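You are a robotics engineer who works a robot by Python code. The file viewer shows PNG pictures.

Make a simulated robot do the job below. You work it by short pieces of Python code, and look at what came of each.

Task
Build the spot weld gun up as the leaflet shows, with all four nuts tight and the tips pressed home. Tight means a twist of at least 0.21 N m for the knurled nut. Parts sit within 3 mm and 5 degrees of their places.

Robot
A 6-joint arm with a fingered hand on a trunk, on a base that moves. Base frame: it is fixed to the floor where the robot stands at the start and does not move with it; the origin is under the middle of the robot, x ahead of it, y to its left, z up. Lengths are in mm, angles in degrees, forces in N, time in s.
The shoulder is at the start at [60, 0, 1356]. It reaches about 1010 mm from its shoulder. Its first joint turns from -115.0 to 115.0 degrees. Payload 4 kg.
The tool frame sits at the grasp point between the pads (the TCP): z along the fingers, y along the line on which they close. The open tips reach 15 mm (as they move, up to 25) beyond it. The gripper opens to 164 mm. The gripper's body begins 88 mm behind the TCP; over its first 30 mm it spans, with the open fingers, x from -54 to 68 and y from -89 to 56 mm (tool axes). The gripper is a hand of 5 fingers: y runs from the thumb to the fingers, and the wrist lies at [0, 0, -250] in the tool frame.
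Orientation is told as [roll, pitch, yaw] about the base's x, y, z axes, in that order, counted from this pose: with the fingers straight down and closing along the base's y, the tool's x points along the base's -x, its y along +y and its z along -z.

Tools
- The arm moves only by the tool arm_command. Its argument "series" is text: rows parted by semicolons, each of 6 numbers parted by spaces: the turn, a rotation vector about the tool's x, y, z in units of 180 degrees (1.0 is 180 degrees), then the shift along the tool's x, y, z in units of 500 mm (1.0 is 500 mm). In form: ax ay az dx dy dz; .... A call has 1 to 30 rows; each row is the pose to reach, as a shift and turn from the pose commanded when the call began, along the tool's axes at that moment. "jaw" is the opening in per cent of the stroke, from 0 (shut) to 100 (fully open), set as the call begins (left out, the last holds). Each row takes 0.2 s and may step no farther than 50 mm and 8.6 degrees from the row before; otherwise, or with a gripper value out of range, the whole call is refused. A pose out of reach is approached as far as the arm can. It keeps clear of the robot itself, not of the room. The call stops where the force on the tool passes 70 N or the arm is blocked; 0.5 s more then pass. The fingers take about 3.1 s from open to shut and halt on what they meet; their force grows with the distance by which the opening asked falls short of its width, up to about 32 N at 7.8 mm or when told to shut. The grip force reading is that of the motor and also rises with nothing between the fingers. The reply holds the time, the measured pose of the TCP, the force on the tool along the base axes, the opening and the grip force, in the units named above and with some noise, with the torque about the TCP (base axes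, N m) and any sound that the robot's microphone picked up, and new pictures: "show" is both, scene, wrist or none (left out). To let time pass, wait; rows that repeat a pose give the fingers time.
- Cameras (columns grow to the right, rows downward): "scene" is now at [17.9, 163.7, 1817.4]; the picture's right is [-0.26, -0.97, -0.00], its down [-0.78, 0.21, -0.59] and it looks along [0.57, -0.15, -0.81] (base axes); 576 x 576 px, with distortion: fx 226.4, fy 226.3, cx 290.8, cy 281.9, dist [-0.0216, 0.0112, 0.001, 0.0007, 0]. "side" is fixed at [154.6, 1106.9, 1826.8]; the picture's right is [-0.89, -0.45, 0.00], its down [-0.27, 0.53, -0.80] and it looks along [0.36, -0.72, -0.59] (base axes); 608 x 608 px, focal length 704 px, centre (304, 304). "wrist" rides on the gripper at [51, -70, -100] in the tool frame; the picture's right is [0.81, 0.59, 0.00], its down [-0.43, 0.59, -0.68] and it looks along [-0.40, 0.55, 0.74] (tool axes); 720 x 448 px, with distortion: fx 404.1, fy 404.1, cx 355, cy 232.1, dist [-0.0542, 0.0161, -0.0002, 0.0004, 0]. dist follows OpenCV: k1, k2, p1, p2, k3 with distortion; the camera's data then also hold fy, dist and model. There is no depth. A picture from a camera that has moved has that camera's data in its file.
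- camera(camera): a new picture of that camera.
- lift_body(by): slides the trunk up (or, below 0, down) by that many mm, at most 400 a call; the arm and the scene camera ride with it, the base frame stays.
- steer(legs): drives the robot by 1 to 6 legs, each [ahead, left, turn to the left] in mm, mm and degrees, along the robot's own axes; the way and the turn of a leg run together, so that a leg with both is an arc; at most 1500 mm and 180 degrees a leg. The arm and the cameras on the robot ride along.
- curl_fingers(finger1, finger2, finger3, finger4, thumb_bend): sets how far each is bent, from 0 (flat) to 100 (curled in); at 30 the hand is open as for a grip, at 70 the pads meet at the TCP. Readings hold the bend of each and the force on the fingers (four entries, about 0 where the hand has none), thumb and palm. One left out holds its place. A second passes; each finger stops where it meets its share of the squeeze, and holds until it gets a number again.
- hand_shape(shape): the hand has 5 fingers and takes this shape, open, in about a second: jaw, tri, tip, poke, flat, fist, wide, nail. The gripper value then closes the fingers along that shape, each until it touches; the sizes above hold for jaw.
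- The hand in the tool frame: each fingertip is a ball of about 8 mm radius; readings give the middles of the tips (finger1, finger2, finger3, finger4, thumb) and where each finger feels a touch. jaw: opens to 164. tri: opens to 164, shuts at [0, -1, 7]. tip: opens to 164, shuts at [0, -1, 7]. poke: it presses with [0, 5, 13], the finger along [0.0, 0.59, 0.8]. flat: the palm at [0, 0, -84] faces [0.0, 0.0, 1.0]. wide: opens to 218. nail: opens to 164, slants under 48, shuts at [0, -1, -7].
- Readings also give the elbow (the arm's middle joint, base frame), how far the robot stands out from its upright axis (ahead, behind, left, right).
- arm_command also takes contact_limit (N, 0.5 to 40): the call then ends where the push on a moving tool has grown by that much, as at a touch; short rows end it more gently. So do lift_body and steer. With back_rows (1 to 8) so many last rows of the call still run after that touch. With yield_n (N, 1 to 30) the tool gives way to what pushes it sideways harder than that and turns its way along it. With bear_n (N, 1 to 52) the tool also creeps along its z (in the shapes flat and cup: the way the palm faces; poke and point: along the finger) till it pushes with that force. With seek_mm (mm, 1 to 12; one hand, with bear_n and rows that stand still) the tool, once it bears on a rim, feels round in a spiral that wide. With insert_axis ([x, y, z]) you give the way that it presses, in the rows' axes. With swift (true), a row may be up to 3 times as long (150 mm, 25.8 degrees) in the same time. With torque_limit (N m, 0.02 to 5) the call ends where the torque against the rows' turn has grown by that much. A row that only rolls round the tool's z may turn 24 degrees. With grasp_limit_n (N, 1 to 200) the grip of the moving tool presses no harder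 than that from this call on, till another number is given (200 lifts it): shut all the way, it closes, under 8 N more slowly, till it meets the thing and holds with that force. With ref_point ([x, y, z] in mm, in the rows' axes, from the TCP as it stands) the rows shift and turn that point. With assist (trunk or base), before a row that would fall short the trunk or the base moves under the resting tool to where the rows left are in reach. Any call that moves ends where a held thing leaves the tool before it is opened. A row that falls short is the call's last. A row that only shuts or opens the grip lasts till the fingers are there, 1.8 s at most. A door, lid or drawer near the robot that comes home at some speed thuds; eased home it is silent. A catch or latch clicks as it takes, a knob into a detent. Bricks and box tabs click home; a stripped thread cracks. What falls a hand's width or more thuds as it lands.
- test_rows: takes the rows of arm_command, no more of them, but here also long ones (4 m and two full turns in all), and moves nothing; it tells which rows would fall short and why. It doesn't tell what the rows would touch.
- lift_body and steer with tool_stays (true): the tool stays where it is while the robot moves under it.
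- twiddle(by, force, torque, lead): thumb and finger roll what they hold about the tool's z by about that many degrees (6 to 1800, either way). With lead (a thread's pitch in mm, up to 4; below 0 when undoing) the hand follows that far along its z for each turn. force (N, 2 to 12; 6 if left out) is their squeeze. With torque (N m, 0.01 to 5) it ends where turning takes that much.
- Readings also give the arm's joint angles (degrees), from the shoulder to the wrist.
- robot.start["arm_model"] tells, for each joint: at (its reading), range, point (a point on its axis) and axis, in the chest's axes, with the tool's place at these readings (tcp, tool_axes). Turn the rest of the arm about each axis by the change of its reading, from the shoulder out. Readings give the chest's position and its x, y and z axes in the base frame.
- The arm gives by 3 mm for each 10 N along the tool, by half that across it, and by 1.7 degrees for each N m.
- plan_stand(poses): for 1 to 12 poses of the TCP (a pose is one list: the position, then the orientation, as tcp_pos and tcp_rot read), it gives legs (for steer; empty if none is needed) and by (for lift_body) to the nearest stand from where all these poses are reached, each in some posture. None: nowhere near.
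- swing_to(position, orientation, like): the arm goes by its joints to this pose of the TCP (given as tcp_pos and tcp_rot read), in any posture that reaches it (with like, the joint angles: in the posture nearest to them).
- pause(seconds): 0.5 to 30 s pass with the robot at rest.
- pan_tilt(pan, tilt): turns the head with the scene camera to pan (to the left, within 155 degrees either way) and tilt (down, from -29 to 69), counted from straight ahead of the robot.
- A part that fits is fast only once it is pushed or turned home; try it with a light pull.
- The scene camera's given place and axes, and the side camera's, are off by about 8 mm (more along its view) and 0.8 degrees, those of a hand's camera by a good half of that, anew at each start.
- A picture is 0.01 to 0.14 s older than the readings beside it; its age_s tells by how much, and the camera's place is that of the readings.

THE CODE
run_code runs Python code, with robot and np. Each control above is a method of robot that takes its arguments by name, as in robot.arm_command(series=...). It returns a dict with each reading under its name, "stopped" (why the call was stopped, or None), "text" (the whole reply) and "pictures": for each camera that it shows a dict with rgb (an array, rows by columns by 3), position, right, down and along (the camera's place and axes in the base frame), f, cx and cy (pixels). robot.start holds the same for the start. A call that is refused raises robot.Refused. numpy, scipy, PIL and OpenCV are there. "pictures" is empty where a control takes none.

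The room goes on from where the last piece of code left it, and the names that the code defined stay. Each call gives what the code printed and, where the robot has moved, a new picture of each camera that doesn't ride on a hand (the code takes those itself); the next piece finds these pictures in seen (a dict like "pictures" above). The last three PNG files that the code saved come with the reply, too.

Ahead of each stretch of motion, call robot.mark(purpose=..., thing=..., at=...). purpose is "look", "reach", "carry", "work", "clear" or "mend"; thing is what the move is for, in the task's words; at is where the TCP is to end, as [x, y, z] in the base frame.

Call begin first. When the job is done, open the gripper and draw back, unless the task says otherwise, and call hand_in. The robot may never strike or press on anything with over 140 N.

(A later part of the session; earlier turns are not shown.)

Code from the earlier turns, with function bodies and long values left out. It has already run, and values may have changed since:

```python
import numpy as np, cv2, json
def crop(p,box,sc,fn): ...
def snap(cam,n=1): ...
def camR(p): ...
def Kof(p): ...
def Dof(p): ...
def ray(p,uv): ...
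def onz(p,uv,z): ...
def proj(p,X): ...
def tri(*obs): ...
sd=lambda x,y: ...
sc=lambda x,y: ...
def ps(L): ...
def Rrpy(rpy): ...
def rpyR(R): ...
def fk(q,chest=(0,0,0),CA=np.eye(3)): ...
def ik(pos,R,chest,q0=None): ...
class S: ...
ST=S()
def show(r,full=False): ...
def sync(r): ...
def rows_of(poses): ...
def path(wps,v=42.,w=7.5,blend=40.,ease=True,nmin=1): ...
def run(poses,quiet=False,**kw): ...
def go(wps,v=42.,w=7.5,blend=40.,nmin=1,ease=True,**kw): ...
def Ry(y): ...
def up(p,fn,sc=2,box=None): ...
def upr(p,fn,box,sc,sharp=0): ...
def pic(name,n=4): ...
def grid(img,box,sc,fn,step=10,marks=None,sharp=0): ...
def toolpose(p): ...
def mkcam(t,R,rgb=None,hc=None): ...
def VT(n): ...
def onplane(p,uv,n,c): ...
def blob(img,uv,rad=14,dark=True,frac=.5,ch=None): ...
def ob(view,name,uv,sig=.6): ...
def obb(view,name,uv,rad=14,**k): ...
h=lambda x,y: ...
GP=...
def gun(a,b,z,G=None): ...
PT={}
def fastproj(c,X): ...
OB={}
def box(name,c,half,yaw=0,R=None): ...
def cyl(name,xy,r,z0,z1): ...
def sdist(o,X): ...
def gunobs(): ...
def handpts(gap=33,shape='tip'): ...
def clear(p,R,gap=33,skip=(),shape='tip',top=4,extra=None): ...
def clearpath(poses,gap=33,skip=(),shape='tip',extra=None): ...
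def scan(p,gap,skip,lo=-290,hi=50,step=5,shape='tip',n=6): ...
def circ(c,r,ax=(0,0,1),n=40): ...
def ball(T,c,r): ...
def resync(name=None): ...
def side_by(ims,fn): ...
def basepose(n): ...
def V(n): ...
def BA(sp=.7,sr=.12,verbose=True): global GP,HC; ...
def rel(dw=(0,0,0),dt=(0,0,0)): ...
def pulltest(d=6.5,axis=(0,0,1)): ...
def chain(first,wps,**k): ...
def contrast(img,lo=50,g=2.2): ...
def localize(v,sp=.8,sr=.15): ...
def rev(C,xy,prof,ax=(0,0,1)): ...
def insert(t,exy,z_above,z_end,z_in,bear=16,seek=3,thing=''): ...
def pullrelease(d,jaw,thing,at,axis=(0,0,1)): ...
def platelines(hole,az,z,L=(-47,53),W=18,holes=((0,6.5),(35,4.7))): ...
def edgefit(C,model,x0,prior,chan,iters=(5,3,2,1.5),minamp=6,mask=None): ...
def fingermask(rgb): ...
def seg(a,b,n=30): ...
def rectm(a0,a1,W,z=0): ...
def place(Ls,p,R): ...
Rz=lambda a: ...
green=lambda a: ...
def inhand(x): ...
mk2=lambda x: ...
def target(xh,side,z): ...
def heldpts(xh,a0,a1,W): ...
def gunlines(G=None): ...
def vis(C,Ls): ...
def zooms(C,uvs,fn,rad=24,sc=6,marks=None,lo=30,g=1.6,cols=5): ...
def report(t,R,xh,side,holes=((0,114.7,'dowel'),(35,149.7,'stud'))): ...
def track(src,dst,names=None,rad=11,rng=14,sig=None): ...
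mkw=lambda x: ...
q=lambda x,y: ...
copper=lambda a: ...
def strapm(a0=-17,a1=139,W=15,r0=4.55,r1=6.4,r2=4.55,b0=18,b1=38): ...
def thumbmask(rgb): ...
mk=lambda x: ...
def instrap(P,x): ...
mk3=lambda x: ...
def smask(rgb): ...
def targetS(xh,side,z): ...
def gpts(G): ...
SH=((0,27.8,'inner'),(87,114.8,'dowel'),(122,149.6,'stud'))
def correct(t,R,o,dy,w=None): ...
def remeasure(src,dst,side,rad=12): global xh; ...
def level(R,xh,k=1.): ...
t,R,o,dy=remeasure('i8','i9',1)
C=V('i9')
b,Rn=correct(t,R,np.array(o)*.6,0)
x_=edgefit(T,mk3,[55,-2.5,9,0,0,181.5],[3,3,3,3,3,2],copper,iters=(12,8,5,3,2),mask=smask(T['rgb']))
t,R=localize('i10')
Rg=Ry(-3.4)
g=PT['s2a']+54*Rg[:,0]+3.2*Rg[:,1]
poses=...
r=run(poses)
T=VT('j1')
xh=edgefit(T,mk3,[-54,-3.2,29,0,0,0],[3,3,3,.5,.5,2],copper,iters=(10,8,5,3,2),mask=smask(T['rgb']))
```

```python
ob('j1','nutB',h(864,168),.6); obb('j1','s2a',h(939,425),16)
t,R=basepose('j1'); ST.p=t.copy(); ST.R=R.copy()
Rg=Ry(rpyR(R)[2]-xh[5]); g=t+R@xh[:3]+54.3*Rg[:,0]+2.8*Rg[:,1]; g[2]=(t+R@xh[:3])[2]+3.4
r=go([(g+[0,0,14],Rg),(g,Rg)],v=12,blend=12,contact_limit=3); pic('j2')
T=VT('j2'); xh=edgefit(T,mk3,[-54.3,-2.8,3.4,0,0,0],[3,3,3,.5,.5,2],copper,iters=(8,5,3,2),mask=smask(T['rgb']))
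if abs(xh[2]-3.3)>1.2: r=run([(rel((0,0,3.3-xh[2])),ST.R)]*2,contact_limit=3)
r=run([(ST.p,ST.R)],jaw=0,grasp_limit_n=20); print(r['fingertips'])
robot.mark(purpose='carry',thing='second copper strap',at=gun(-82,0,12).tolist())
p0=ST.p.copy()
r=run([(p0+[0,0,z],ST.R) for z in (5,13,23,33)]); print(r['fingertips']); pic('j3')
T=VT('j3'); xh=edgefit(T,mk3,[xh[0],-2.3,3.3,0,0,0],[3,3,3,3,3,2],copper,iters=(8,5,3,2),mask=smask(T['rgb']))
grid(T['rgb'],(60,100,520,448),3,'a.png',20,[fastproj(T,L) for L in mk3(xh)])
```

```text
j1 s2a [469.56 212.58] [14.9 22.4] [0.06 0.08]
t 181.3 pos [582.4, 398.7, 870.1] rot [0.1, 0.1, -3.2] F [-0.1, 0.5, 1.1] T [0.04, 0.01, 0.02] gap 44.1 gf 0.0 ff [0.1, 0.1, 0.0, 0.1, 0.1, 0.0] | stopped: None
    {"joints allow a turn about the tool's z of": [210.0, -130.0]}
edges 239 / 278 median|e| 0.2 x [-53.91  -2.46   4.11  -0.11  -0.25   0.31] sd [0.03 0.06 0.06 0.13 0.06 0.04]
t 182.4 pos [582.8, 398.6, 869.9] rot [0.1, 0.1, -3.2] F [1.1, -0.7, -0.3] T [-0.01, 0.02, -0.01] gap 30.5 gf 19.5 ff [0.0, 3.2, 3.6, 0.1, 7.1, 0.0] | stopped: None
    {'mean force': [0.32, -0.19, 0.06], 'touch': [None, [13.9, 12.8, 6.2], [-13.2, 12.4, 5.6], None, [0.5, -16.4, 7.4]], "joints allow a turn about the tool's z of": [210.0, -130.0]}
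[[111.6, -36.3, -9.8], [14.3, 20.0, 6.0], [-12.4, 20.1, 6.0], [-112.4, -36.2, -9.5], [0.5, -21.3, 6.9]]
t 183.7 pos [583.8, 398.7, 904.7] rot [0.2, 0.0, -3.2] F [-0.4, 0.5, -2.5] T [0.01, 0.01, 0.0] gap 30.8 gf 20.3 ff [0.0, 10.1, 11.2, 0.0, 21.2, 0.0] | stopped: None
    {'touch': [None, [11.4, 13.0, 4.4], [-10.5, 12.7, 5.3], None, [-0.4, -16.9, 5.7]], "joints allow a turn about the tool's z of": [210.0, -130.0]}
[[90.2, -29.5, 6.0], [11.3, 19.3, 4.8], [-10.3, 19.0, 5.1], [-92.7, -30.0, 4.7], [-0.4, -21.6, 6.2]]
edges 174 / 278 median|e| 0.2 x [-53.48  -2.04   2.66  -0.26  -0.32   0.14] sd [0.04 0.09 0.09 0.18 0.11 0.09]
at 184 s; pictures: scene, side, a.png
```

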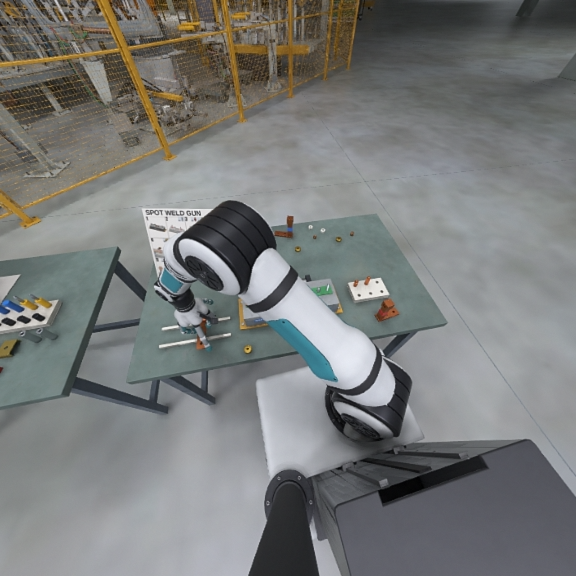

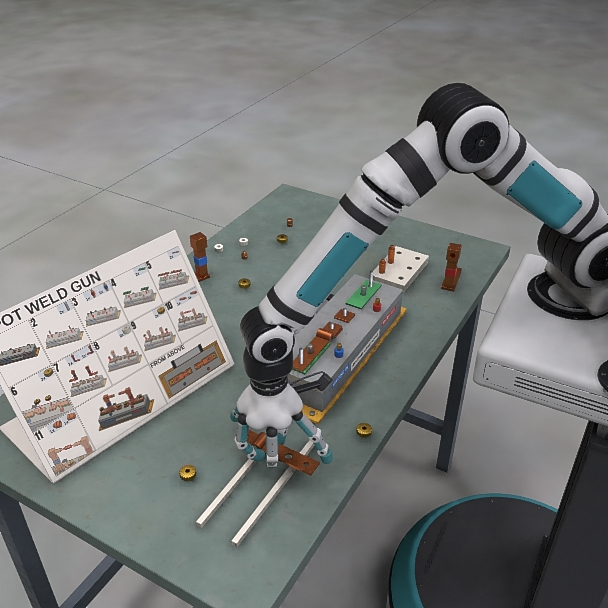

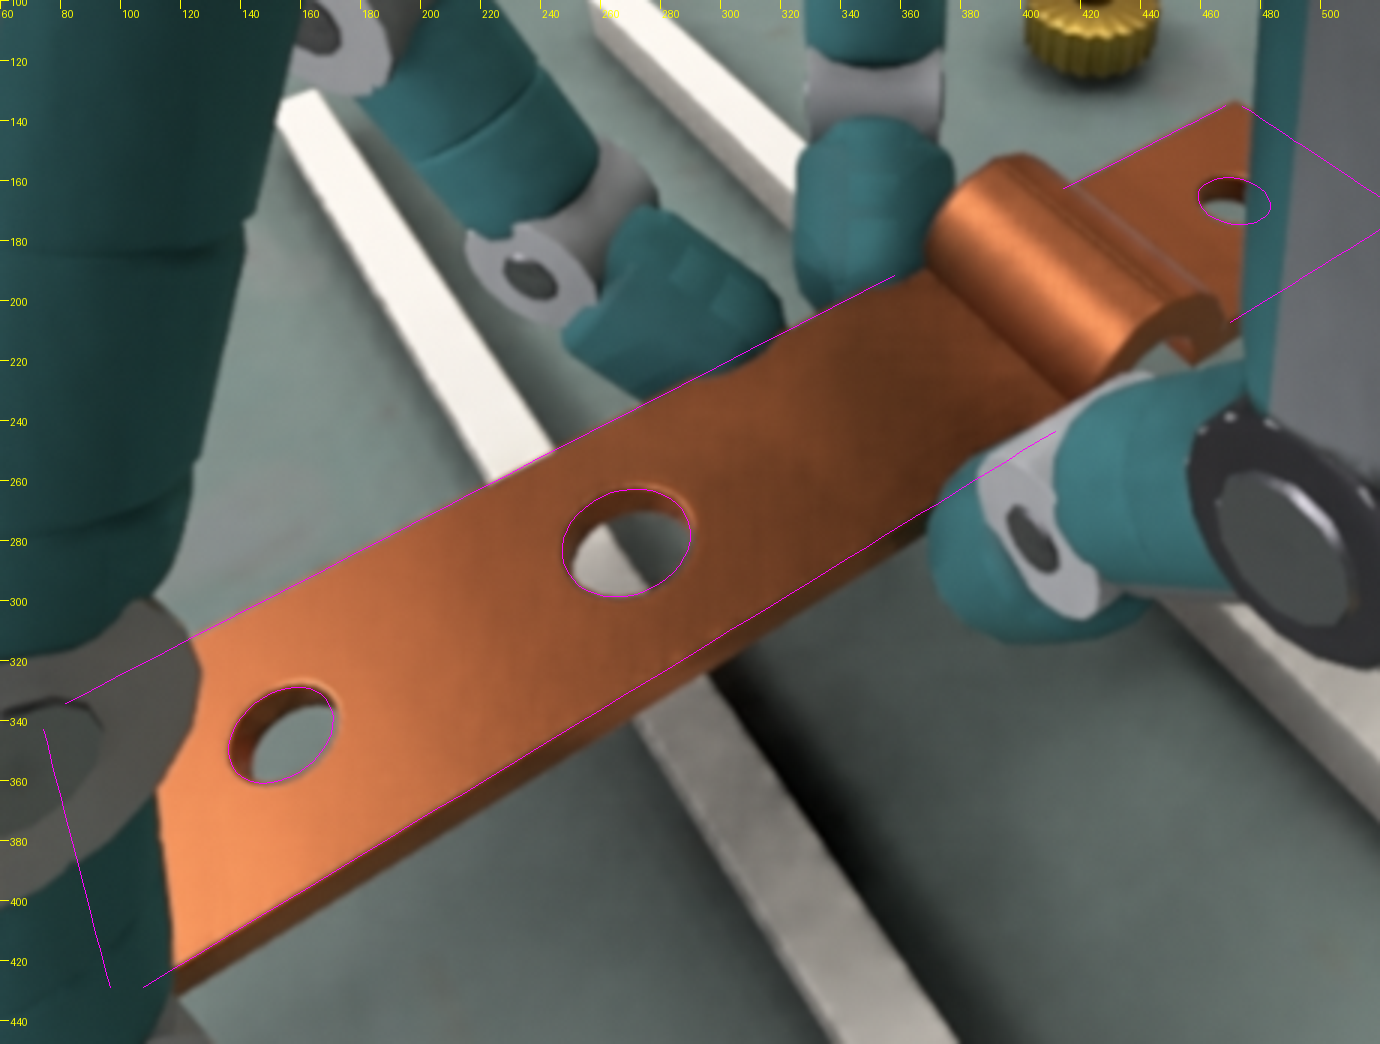

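```python
del OB['strap2']
xh0=xh.copy(); xh0[3:5]=0
pT,RT=targetS(xh0,-1,967.1+4+7); print(pT,rpyR(RT))
resync('j3'); p0=ST.p.copy()
pm=pT+[-25,78,28]
poses=path([(p0+[0,-8,80],Ry(0)),(p0+[0,-90,108],Ry(25)),(pm,RT)],v=34,w=7,blend=60)
print(len(poses),clearpath(poses,30,extra=heldpts(xh,-16,140,15)),robot.test_rows(series=rows_of(poses))['text'])
r=run(poses); print(r['joint angles'])
r=robot.steer(legs=[[25,-78,0]]); show(r); sync(r); print(r['robot x, y, heading'],r['chest position'],r['joint angles']); pic('j4')
C=V('j4'); T=VT('j4')
xh=edgefit(T,mk3,xh,[3,3,3,3,3,2],copper,mask=smask(T['rgb']))
grid(C['rgb'],(0,0,720,448),2,'a.png',50,vis(C,gunlines()))
```

```text
[607.72 -22.02 980.76] [ 0.    0.   86.84]
16 [(32.9, 'studL', 'th', 9), (34.3, 'rail2', 'f2', 0), (34.4, 'rail1', 'f3', 0), (41.6, 'fitBg2', 'f3', 12), (42.1, 'table', 'f2', 0)] every row is in reach
fingertips at the last pose, as now bent (base frame): [[607.0, -36.0, 1004.0], [563.0, 46.0, 1004.0], [564.0, 68.0, 1004.0], [618.0, 147.0, 1005.0], [604.0, 55.0, 1003.0]]
t 187.4 pos [584.0, 54.9, 1007.5] rot [-0.2, 0.0, 86.9] F [-0.4, -0.5, -1.5] T [0.05, -0.01, 0.02] gap 30.9 gf 20.5 ff [0.0, 10.5, 11.7, 0.1, 22.4, 0.0] | stopped: None
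    {'touch': [None, [13.3, 12.5, 5.1], [-11.7, 11.7, 6.1], None, [0.4, -18.7, 5.9]], "joints allow a turn about the tool's z of": [340.0, 0.0]}
[-8.1, 10.2, 0.0, 130.4, 0.0, 39.3, -168.8]
t 188.9 pos [609.3, -22.4, 1008.1] rot [0.0, 0.1, 86.8] F [-0.4, 0.2, -2.4] T [0.0, 0.0, 0.0] gap 30.9 gf 19.8 ff [0.0, 10.6, 12.1, 0.1, 22.6, 0.0] | stopped: None
    {'touch': [None, [13.5, 12.4, 5.8], [-13.2, 11.8, 5.7], None, [-0.3, -17.6, 5.7]]}
[161.4, -77.4, 0.0] [165.6, -76.6, 1205.9] [-8.1, 10.2, 0.0, 130.4, -0.1, 39.3, -168.7]
edges 161 / 278 median|e| 0.15 x [-53.9   -3.72   2.73  -0.64  -0.76   0.51] sd [0.05 0.09 0.1  0.18 0.12 0.09]
at 189 s; pictures: scene, side, a.png
```

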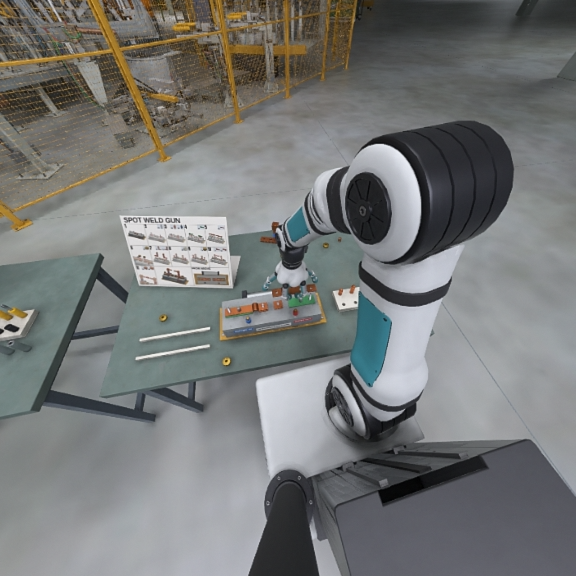

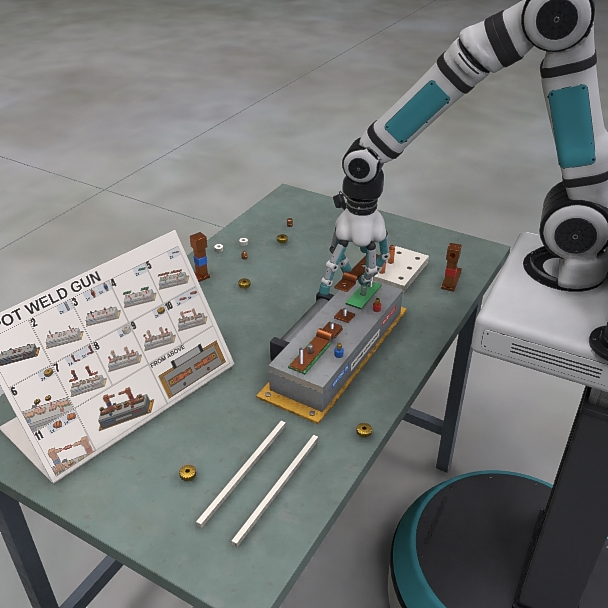

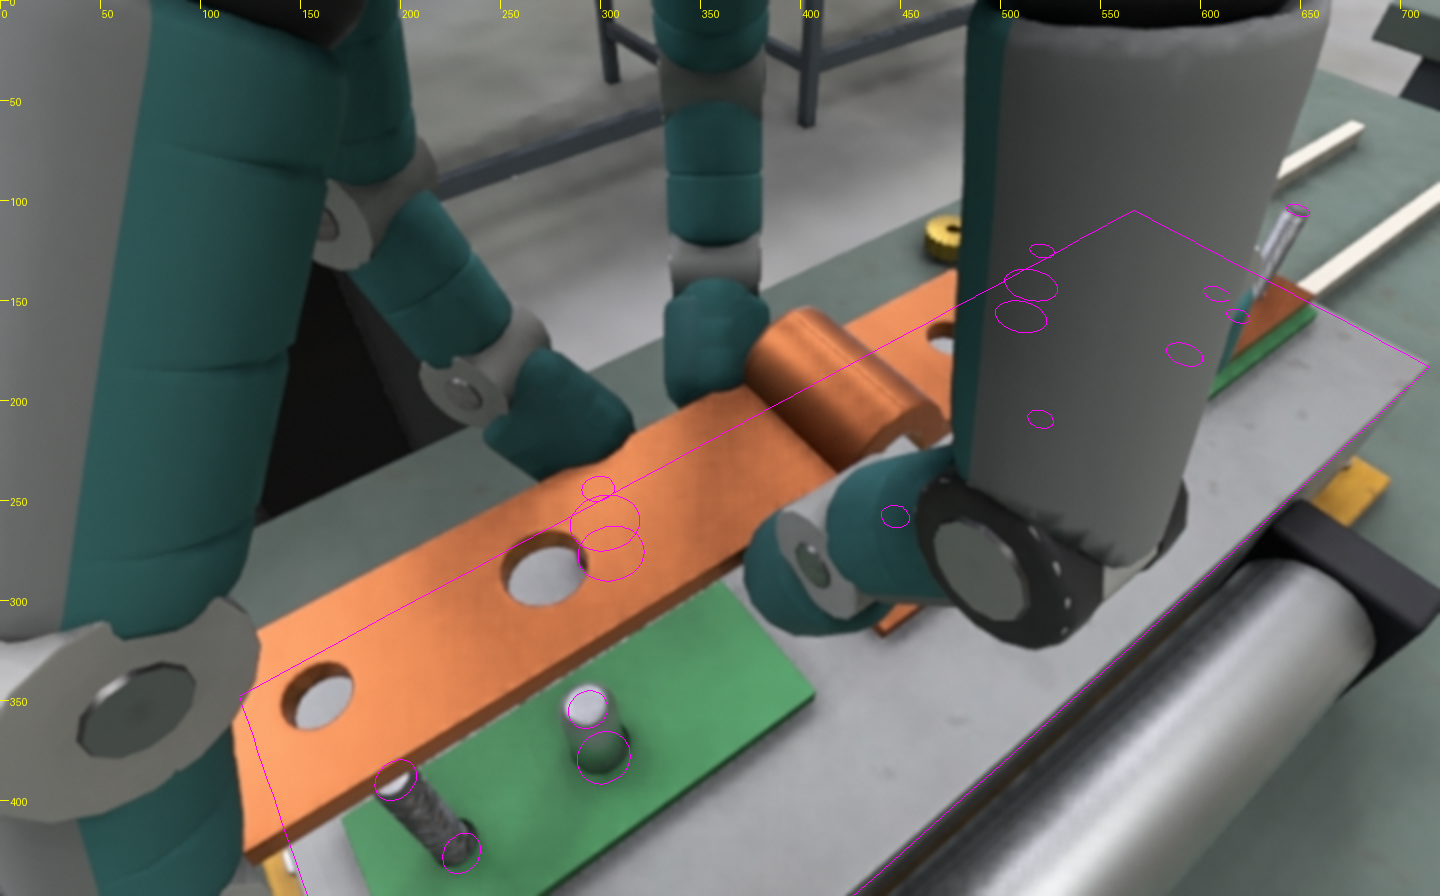

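```python
GP['dowz']=26.5
_g1=gpts
def gpts(G):
    D=_g1(G)
    for s,n in((1,'L'),(-1,'R')): D['dow%stop'%n]=gun(s*G['hole'],0,G['dowz'],G)
    return D
obb('j4','dowRtop',h(586,705),13,dark=False); ob('j4','studR',h(392,779),.9); ob('j4','topBL',h(1427,365),.7); ob('j4','studL',h(1297,210),.7); ob('j4','plBL',h(1390,480),.8)
ob('j4','gpRa',h(814,693),.5)
BA(verbose=False); t,R=localize('j4'); PT['gpRa']=onz(V('j4'),h(814,693),GP['z']+4.1); print((PT['gpRa']-gun(0,0,0))@Rz(GP['yaw']))
o,dy=report(t,R,xh,-1,SH)
b,Rn=correct(t,R,o,dy); Rn=level(R,xh,.5)@Rn
ph,Rh=inhand(xh); zs=(t+R@(ph+Rh@np.array([122,0,0])))[2]; d=zs-4-967.1-2.5; print(d)
r=go([(b+[0,0,-d*.6],Rn),(b+[0,0,-d],Rn)],v=9,blend=8); pic('j5')
t,R,o,dy=remeasure('j4','j5',-1)
C=V('j5'); grid(C['rgb'],(0,0,720,448),2,'a.png',50,vis(C,gunlines()))
```

```text
j4 dowRtop [292.75 352.19] [18.7 21.2] [-0.25 -0.31]
cost 104.7 n 342 HC [-0.25 -4.02  0.8  -0.21  0.22  0.35] +- [0.23 0.25 0.3  0.06 0.05 0.05]
{'x': 614.23, 'y': 59.17, 'z': 922.96, 'yaw': -3.31, 'hole': 114.77, 'fit': 84.8, 'fitb': 47.18, 'stud': 149.71, 'studz': 44.06, 'si': 28.03, 'siz': 22.17, 'L': 179.27, 'W': 59.86, 'bL': 192.58, 'bW': 50.05, 'bz': -62.29, 'pL': 204.43, 'pW': 69.37, 'pz': -66.72, 'pad': 15.55, 'padz': 4.47, 'boff': -4.81, 'padb': 16.98, 'poff': 0.37, 'dowz': 26.38} [0.18 0.17 0.39 0.05]
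large: {('b1', 'padLBL'): [-0.1, -2.1], ('b1', 'padLFR'): [0.3, 2.2], ('b2', 'padLFR'): [-1.8, -0.5], ('b2', 'padRFL'): [-0.5, 1.5], ('g1', 'plBR'): [0.4, -1.7], ('i10', 'padLBR'): [-3.8, 0.3], ('j4', 'studR'): [0.6, -1.9]}
j4 corr [ 0.54  0.12 -0.28  0.05 -0.06 -0.01] res {'dowRtop': [-0.0, 0.2], 'studR': [0.6, -1.9], 'topBL': [0.3, 0.1], 'studL': [-0.2, -0.7], 'plBL': [-0.2, 0.3]}
  pose [ 609.1   -22.28 1007.24] [-0.1   0.03 86.81]
[ 18.65 -67.9    4.1 ]
inner hole at [ 615.82   31.33 1004.5 ] move by [-3.2   0.09]
dowel hole at [ 610.21  -55.48 1003.4 ] move by [-2.61  0.05]
stud hole at [ 607.95  -90.41 1002.95] move by [-2.36  0.23]
turn by 0.39 tilt [ 0.5  -0.76]
29.352474159467192
t 190.2 pos [607.3, -21.5, 978.6] rot [-0.5, 0.3, 87.2] F [-1.0, 0.2, -2.7] T [0.0, 0.03, -0.02] gap 30.9 gf 19.9 ff [0.0, 10.4, 12.0, 0.0, 22.5, 0.0] | stopped: None
    {'touch': [None, [14.0, 12.0, 6.3], [-12.9, 11.8, 6.4], None, [0.0, -18.4, 5.6]], "joints allow a turn about the tool's z of": [340.0, 0.0]}
edges 174 / 278 median|e| 0.29 x [-53.89  -3.89   2.86  -0.4   -0.69   0.53] sd [0.05 0.09 0.11 0.19 0.12 0.09]
lost dowRtop 0.43
lost studR 0.69
lost topBL 0.15
lost studL 0.55
lost plBL 0.69
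lost gpRa 0.55
Traceback (most recent call last):
  File "code72", line 10, in remeasure
    track(src,dst,rad=rad); t,R=localize(dst); o,dy=report(t,R,xh,side,SH); return t,R,o,dy
                                ~~~~~~~~^^^^^
  File "code31", line 7, in localize
    s=least_squares(f,np.zeros(6),loss='soft_l1',f_scale=2); POSE[v]=ps(s.x)
  File "code31", line 6, in f
    def f(x): return np.r_[((fastproj(mkcam(*ps(x)),X)-U)/sg).ravel(),x[:3]/sp,x[3:]/sr]
                             ~~~~~~~~^^^^^^^^^^^^^^^^^
  File "code14", line 44, in fastproj
    Y=(np.atleast_2d(X)-c['position'])@np.array([c['right'],c['down'],c['along']]).T; x=Y[:,0]/Y[:,2];y=Y[:,1]/Y[:,2];r2=x*x+y*y;k1,k2,p1,p2,k3=Dof(c)
       ~~~~~~~~~~~~~~~~^~~~~~~~~~~~~~
ValueError: operands could not be broadcast together with shapes (1,0) (3,)
at 190 s; pictures: scene, side
```

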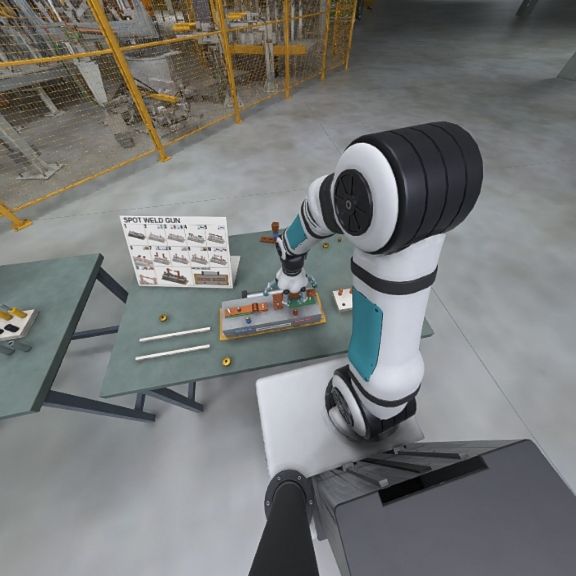

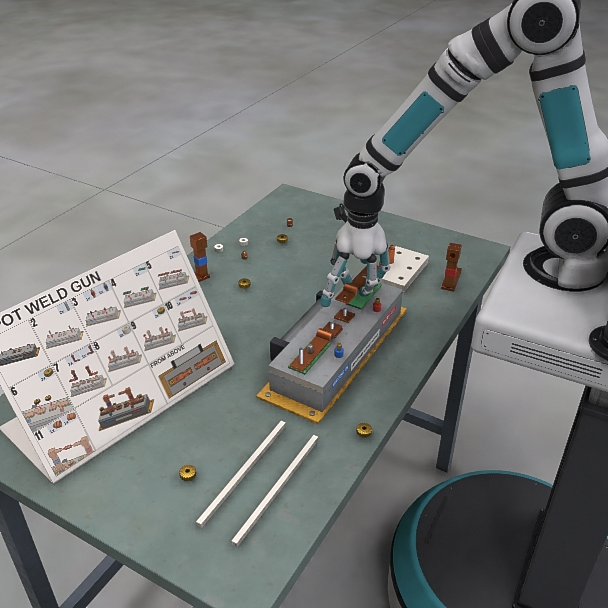

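```python
C=V('j5'); grid(C['rgb'],(0,0,720,448),2,'a.png',50,vis(C,gunlines())+[proj(C,PT['gpRa'])])
uv=lambda n:fastproj(C,PT[n])[0]
zooms(C,[uv('gpRa'),uv('studRbase'),uv('studL'),np.clip(uv('plBL'),24,695),uv('holeR'),uv('studR')],'b.png',24,9,vis(C,gunlines()+[circ(gun(-149.7,0,4.1),4),circ(gun(-114.8,0,4.1),6)])+[proj(C,PT['gpRa'])],cols=3,lo=10,g=1.4)
```

```text
origins [(391, 295), (188, 380), (654, 39), (671, 194), (270, 328), (143, 331)] tile 432
at 190 s; pictures: a.png, b.png
```

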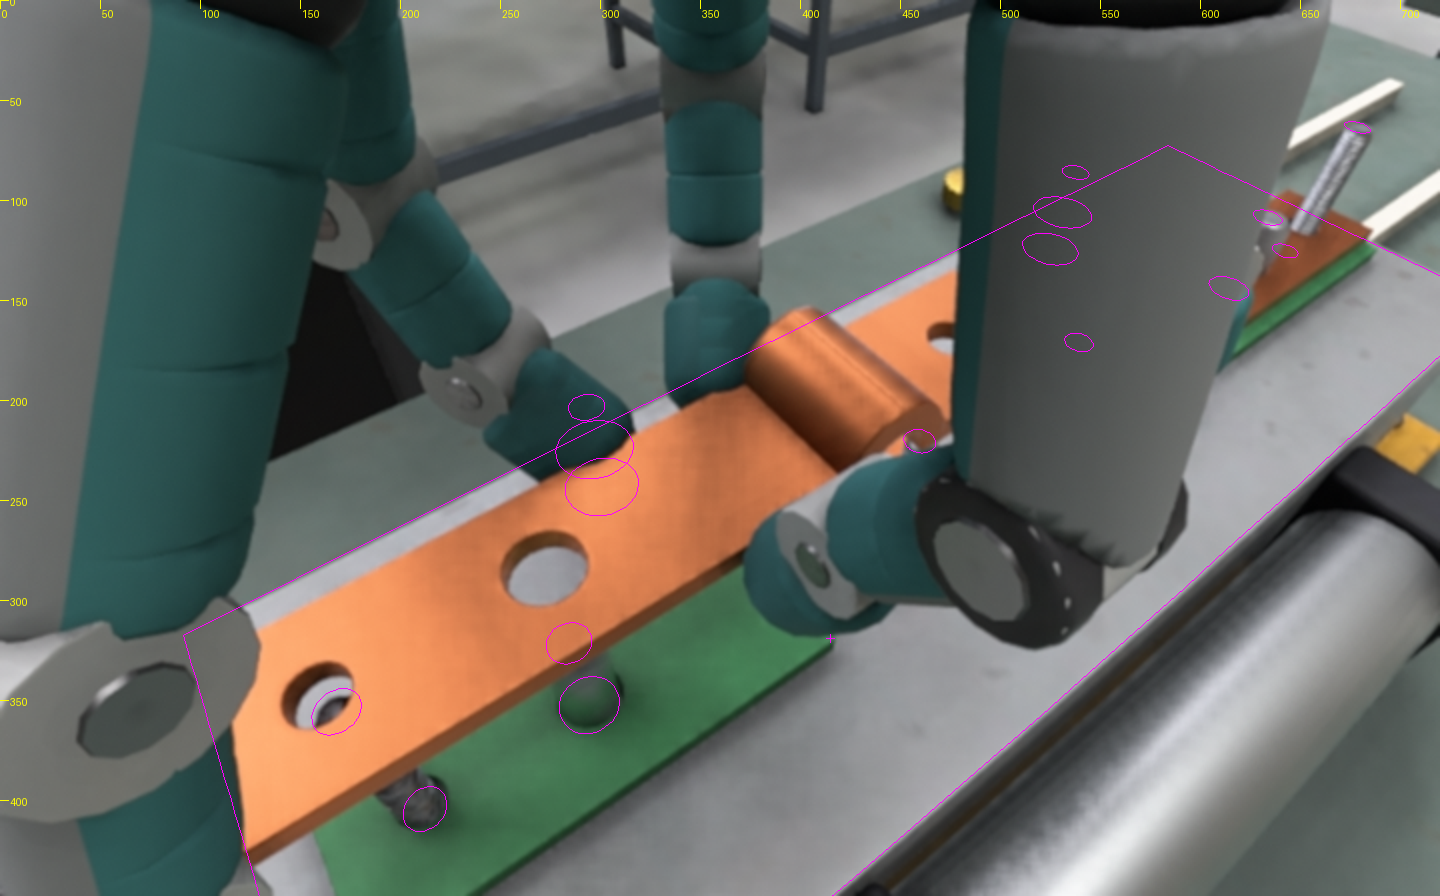

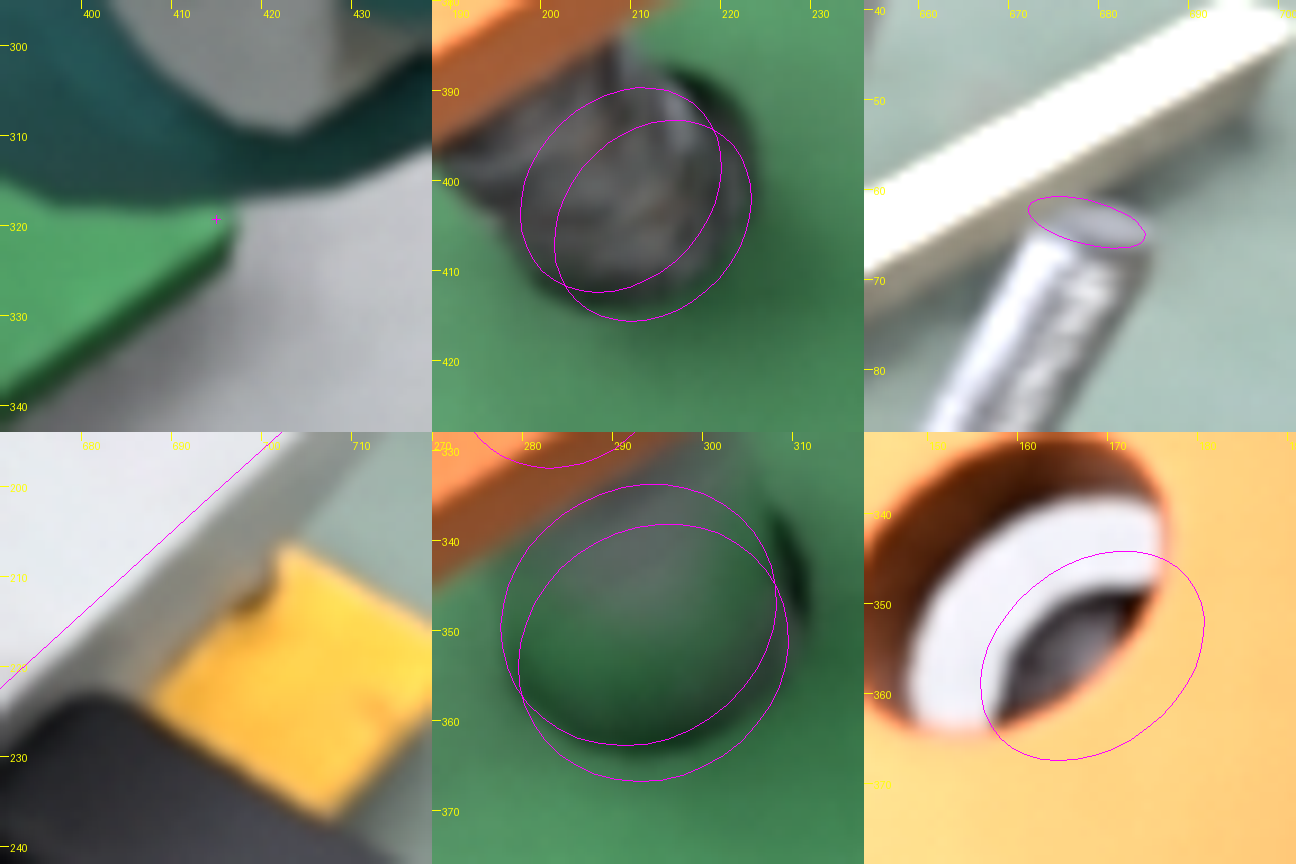

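```python
PT['studRpl']=gun(-149.7,0,4.1); PT['dowRpl']=gun(-114.8,0,4.1)
ob('j5','gpRa',(417.2,320),.5); ob('j5','studL',(679.2,63.9),.6); ob('j5','studRpl',(209.9,401.6),.8); ob('j5','dowRpl',(294.2,348.8),.7); ob('j5','studR',(168.6,357),1.)
t,R=localize('j5'); o,dy=report(t,R,xh,-1,SH)
b,Rn=correct(t,R,o,dy if abs(dy)>.2 else 0)
r=run([(b+[0,0,-z],Rn) for z in (.6,1.4,2.3,3.2,4.1,5,6.2,7.6,9.5)],contact_limit=2.5); pic('j6')
T=VT('j6'); xh=edgefit(T,mk3,xh,[3,3,3,3,3,2],copper,mask=smask(T['rgb']))
C=V('j6'); grid(C['rgb'],(0,0,720,448),2,'a.png',50,vis(C,gunlines())+[proj(C,PT['gpRa'])])
```

```text
j5 corr [-0.62 -0.25 -0.21  0.08  0.04 -0.07] res {'gpRa': [-0.7, -0.1], 'studL': [0.3, -0.1], 'studRpl': [0.2, 0.4], 'dowRpl': [0.0, -0.0], 'studR': [0.7, -0.2]}
  pose [606.62 -22.56 978.65] [-0.42  0.23 87.21]
inner hole at [613.15  31.06 975.6 ] move by [-0.52  0.36]
dowel hole at [608.11 -55.79 974.9 ] move by [-0.51  0.35]
stud hole at [606.09 -90.73 974.62] move by [-0.5   0.55]
turn by 0.01 tilt [-0.04 -0.46]
t 192.5 pos [606.7, -20.8, 968.3] rot [-0.5, 0.3, 87.4] F [1.3, -0.1, -2.0] T [0.0, 0.01, 0.0] gap 30.9 gf 20.1 ff [0.0, 10.4, 12.1, 0.0, 22.7, 0.0] | stopped: None
    {'touch': [None, [14.3, 11.9, 6.4], [-12.4, 12.3, 5.6], None, [-0.1, -17.6, 5.6]], "joints allow a turn about the tool's z of": [340.0, 0.0]}
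edges 164 / 278 median|e| 0.3 x [-53.54  -3.56   2.91  -0.08  -0.47  -0.05] sd [0.06 0.09 0.11 0.21 0.15 0.11]
at 193 s; pictures: scene, side, a.png
```

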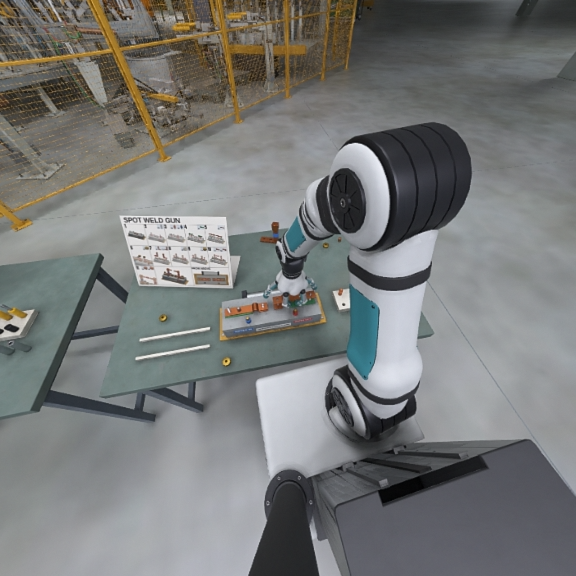

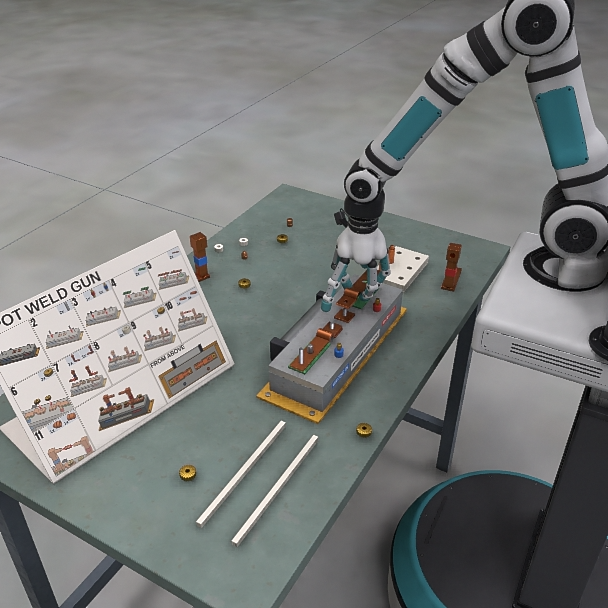

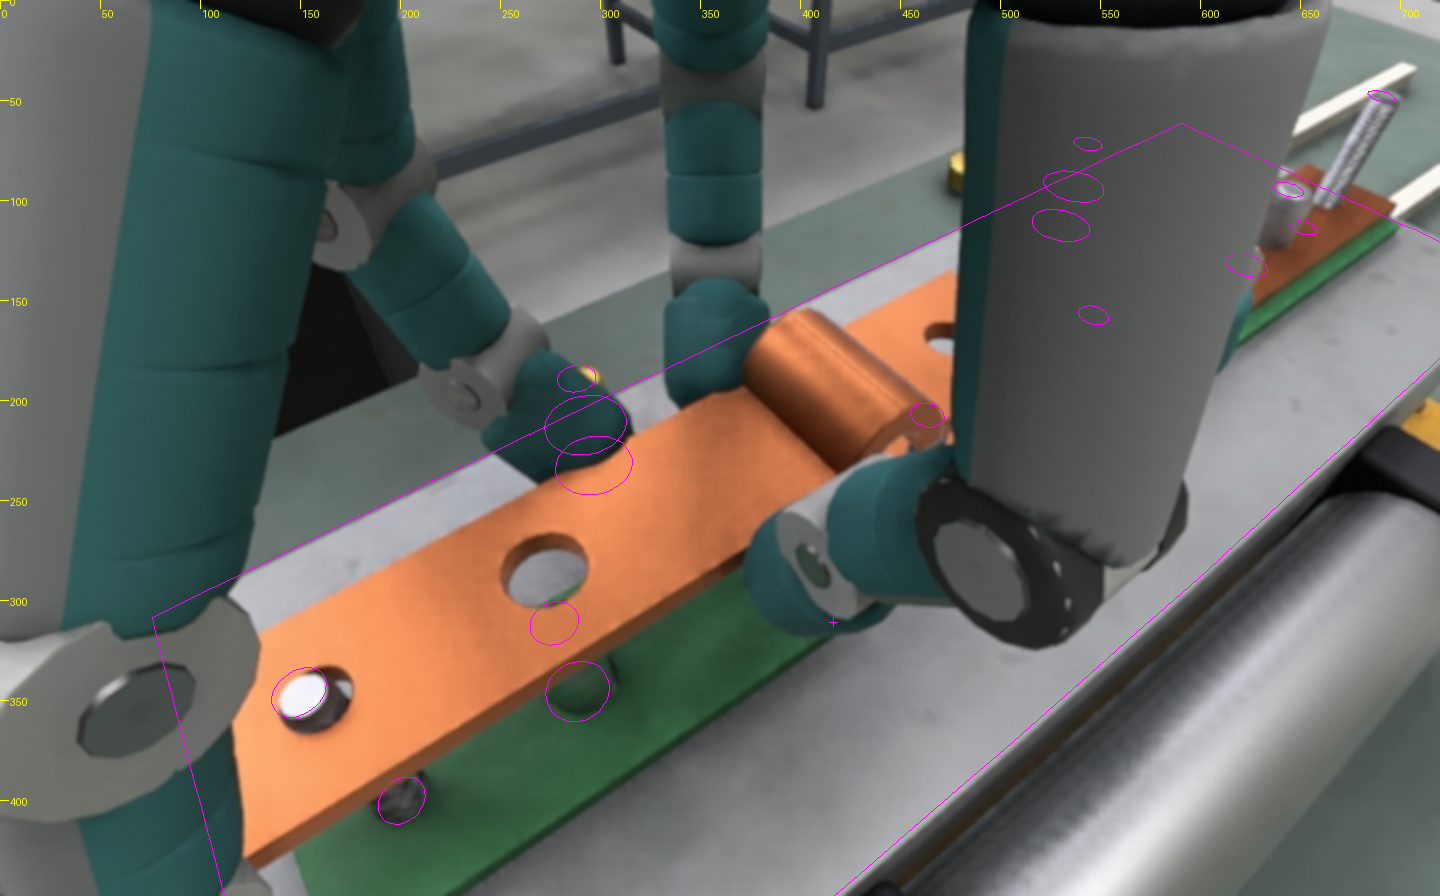

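```python
obb('j6','studR',h(303,693),16,dark=False,ch=[0,0,1]); ob('j6','studL',h(1383,96),.8); ob('j6','dowLtop',h(1290,190),.8)
t,R=localize('j6'); o,dy=report(t,R,xh,-1,SH)
b,Rn=correct(t,R,o,dy*.8 if abs(dy)>.2 else 0)
ph,Rh=inhand(xh); zs=(t+R@(ph+Rh@np.array([87,0,0])))[2]; d=zs-4-949.4-1; print(d)
r=run([(b+[0,0,-z],Rn) for z in [1.5,5,d-2]+list(d+np.array([0,1.2,2.4,3.6,4.8,6,7.2,8.6,10.5,12.5]))],contact_limit=3); pic('j7')
T=VT('j7'); xh=edgefit(T,mk3,xh,[3,3,3,3,3,2],copper,mask=smask(T['rgb']))
C=V('j7'); grid(C['rgb'],(0,0,720,448),2,'a.png',50,vis(C,gunlines()))
```

```text
j6 studR [151.41 348.01] [18.4 25.4] [-0.09  1.51]
j6 corr [-0.54 -0.23  0.4  -0.05  0.   -0.05] res {'studR': [-0.0, -0.0], 'studL': [0.0, 0.4], 'dowLtop': [0.1, -0.3]}
  pose [605.54 -20.93 968.75] [-0.44  0.39 87.36]
inner hole at [611.58  32.36 965.5 ] move by [ 1.04 -0.94]
dowel hole at [607.65 -54.55 965.38] move by [-0.05 -0.89]
stud hole at [606.07 -89.51 965.33] move by [-0.48 -0.67]
turn by -0.72 tilt [-0.36 -0.07]
10.97880856816846
t 195.6 pos [606.1, -22.4, 948.9] rot [-0.3, 0.4, 86.7] F [1.5, 0.4, -2.2] T [0.0, -0.03, 0.04] gap 30.9 gf 19.5 ff [0.1, 9.9, 12.0, 0.1, 23.5, 0.1] | stopped: stopped in row 13: the force on the tool changed by as much as was asked; the commanded pose now lies on the row's line, as far along as the tool got
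    {'touch': [None, [13.2, 12.1, 5.5], [-14.0, 12.5, 6.0], None, [0.0, -17.9, 5.7]], "joints allow a turn about the tool's z of": [340.0, 0.0], 'stopped in row 13': "the force on the tool changed by as much as was asked; the commanded pose now lies on the row's line, as far along as the tool got"}
edges 150 / 278 median|e| 0.26 x [-53.99  -3.7    3.64  -0.37   0.21  -0.11] sd [0.05 0.08 0.09 0.2  0.13 0.1 ]
at 196 s; pictures: scene, side, a.png
```

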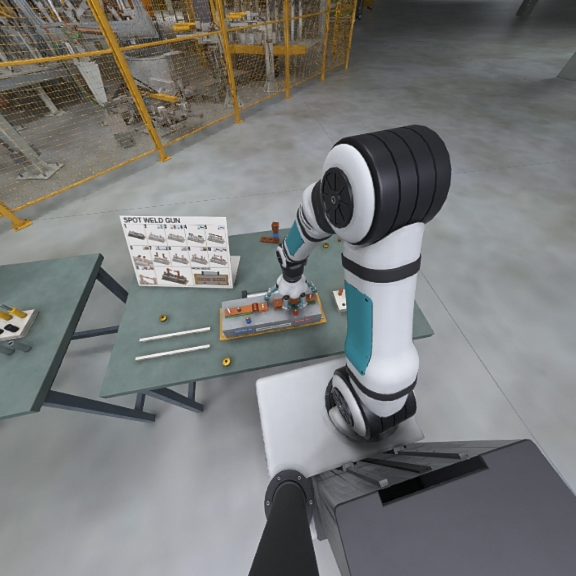

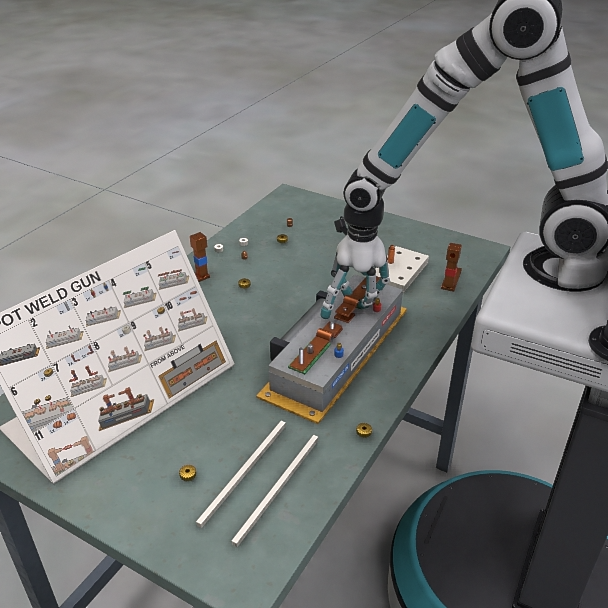

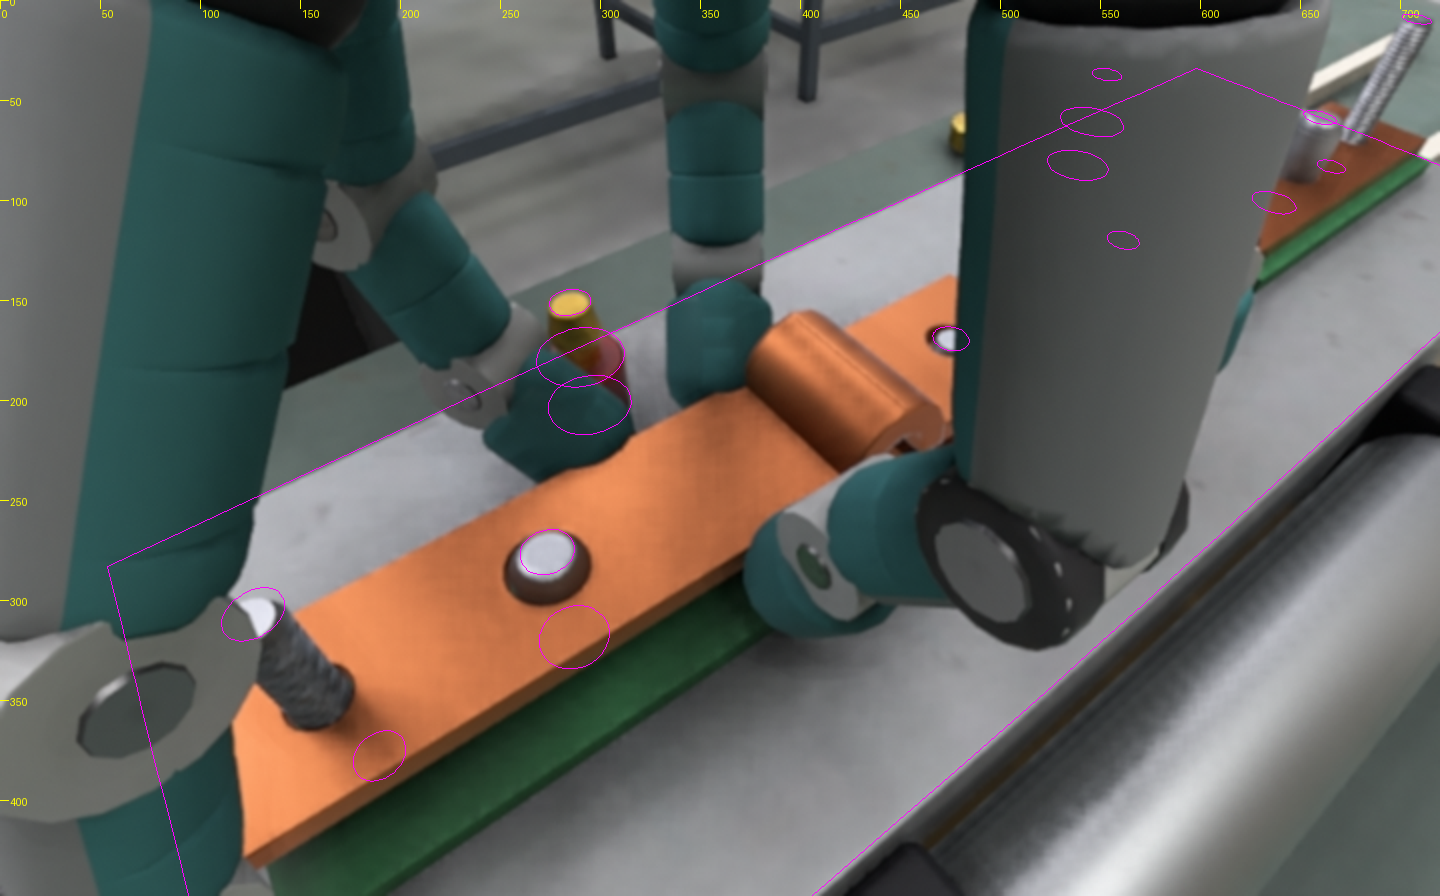

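```python
b=rel((.7,.2,0))
r=run([(b+[0,0,-z],ST.R) for z in (1,2.5,4,5.5,7)],contact_limit=4.5)
robot.mark(purpose='clear',thing='second copper strap',at=[607,-22,1005])
r=run([(ST.p,ST.R)],jaw=26); pic('j8'); print(r['fingertips'])
T=VT('j8'); x_=edgefit(T,mk3,[-54,-3,r['tcp_pos'][2]-932,0,0,0],[3,3,3,3,3,2],copper,iters=(12,8,5,3,2),mask=smask(T['rgb']))
t,R=basepose('j8'); print('strap top',t+R@x_[:3],np.degrees((R@inhand(x_)[1])[:2,2]))
grid(T['rgb'],(0,0,720,448),2,'a.png',50,[fastproj(T,L) for L in mk3(x_)])
I=V('i1'); J=V('j1')
def nutl(c,z0,r0=14,hh=13): return [circ((c[0],c[1],z0),r0),circ((c[0],c[1],z0+hh),r0),circ((c[0],c[1],z0+hh),3.5)]
PT['nutB']=tri((J,h(864,168)),(V('a1'),(150+345/3,180+541/3)))[0]; print(PT['nutA'],PT['nutB'],PT['nutC'],PT['nutD'])
side_by([grid(I['rgb'],(375,80,445,150),9,None,10,vis(I,nutl(PT['nutA'],850.7))),grid(J['rgb'],(396,60,466,130),9,None,10,vis(J,nutl(PT['nutB'],850.7)))],'b.png')
```

```text
t 197.3 pos [607.0, -23.2, 945.1] rot [-0.4, 0.5, 86.6] F [0.2, -0.6, 0.3] T [0.01, 0.05, 0.03] gap 30.5 gf 20.1 ff [0.0, 9.3, 14.2, 0.0, 22.2, 0.0] | stopped: stopped in row 5: the force on the tool changed by as much as was asked; the commanded pose now lies on the row's line, as far along as the tool got
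    {'touch': [None, [14.2, 12.8, 5.5], [-14.0, 13.2, 6.8], None, [0.2, -18.1, 5.2]], "joints allow a turn about the tool's z of": [340.0, 0.0], 'stopped in row 5': "the force on the tool changed by as much as was asked; the commanded pose now lies on the row's line, as far along as the tool got"}
t 198.8 pos [606.9, -23.0, 945.3] rot [-0.4, 0.5, 86.5] F [-0.6, -0.6, 0.2] T [0.01, 0.0, 0.02] gap 42.1 gf 0.0 ff [0.0, 0.0, 0.0, 0.0, 0.1, 0.0] | stopped: None
    {'mean force': [0.21, 0.08, -0.31], "joints allow a turn about the tool's z of": [340.0, 0.0]}
[[107.1, -35.4, -6.2], [17.3, 23.2, 7.2], [-16.5, 23.2, 6.8], [-106.4, -35.7, -6.4], [0.5, -28.8, 6.2]]
edges 206 / 278 median|e| 0.23 x [-54.51  -3.27  11.39  -0.66  -0.44   0.28] sd [0.06 0.07 0.1  0.16 0.1  0.07]
strap top [613.24  31.51 933.02] [0.3 0. ]
[472.08 249.27 864.72] [703.42 480.6  865.33] [911.32 -55.19 864.09] [ 927.79 -274.35  864.49]
at 199 s; pictures: scene, side, a.png, b.png
```

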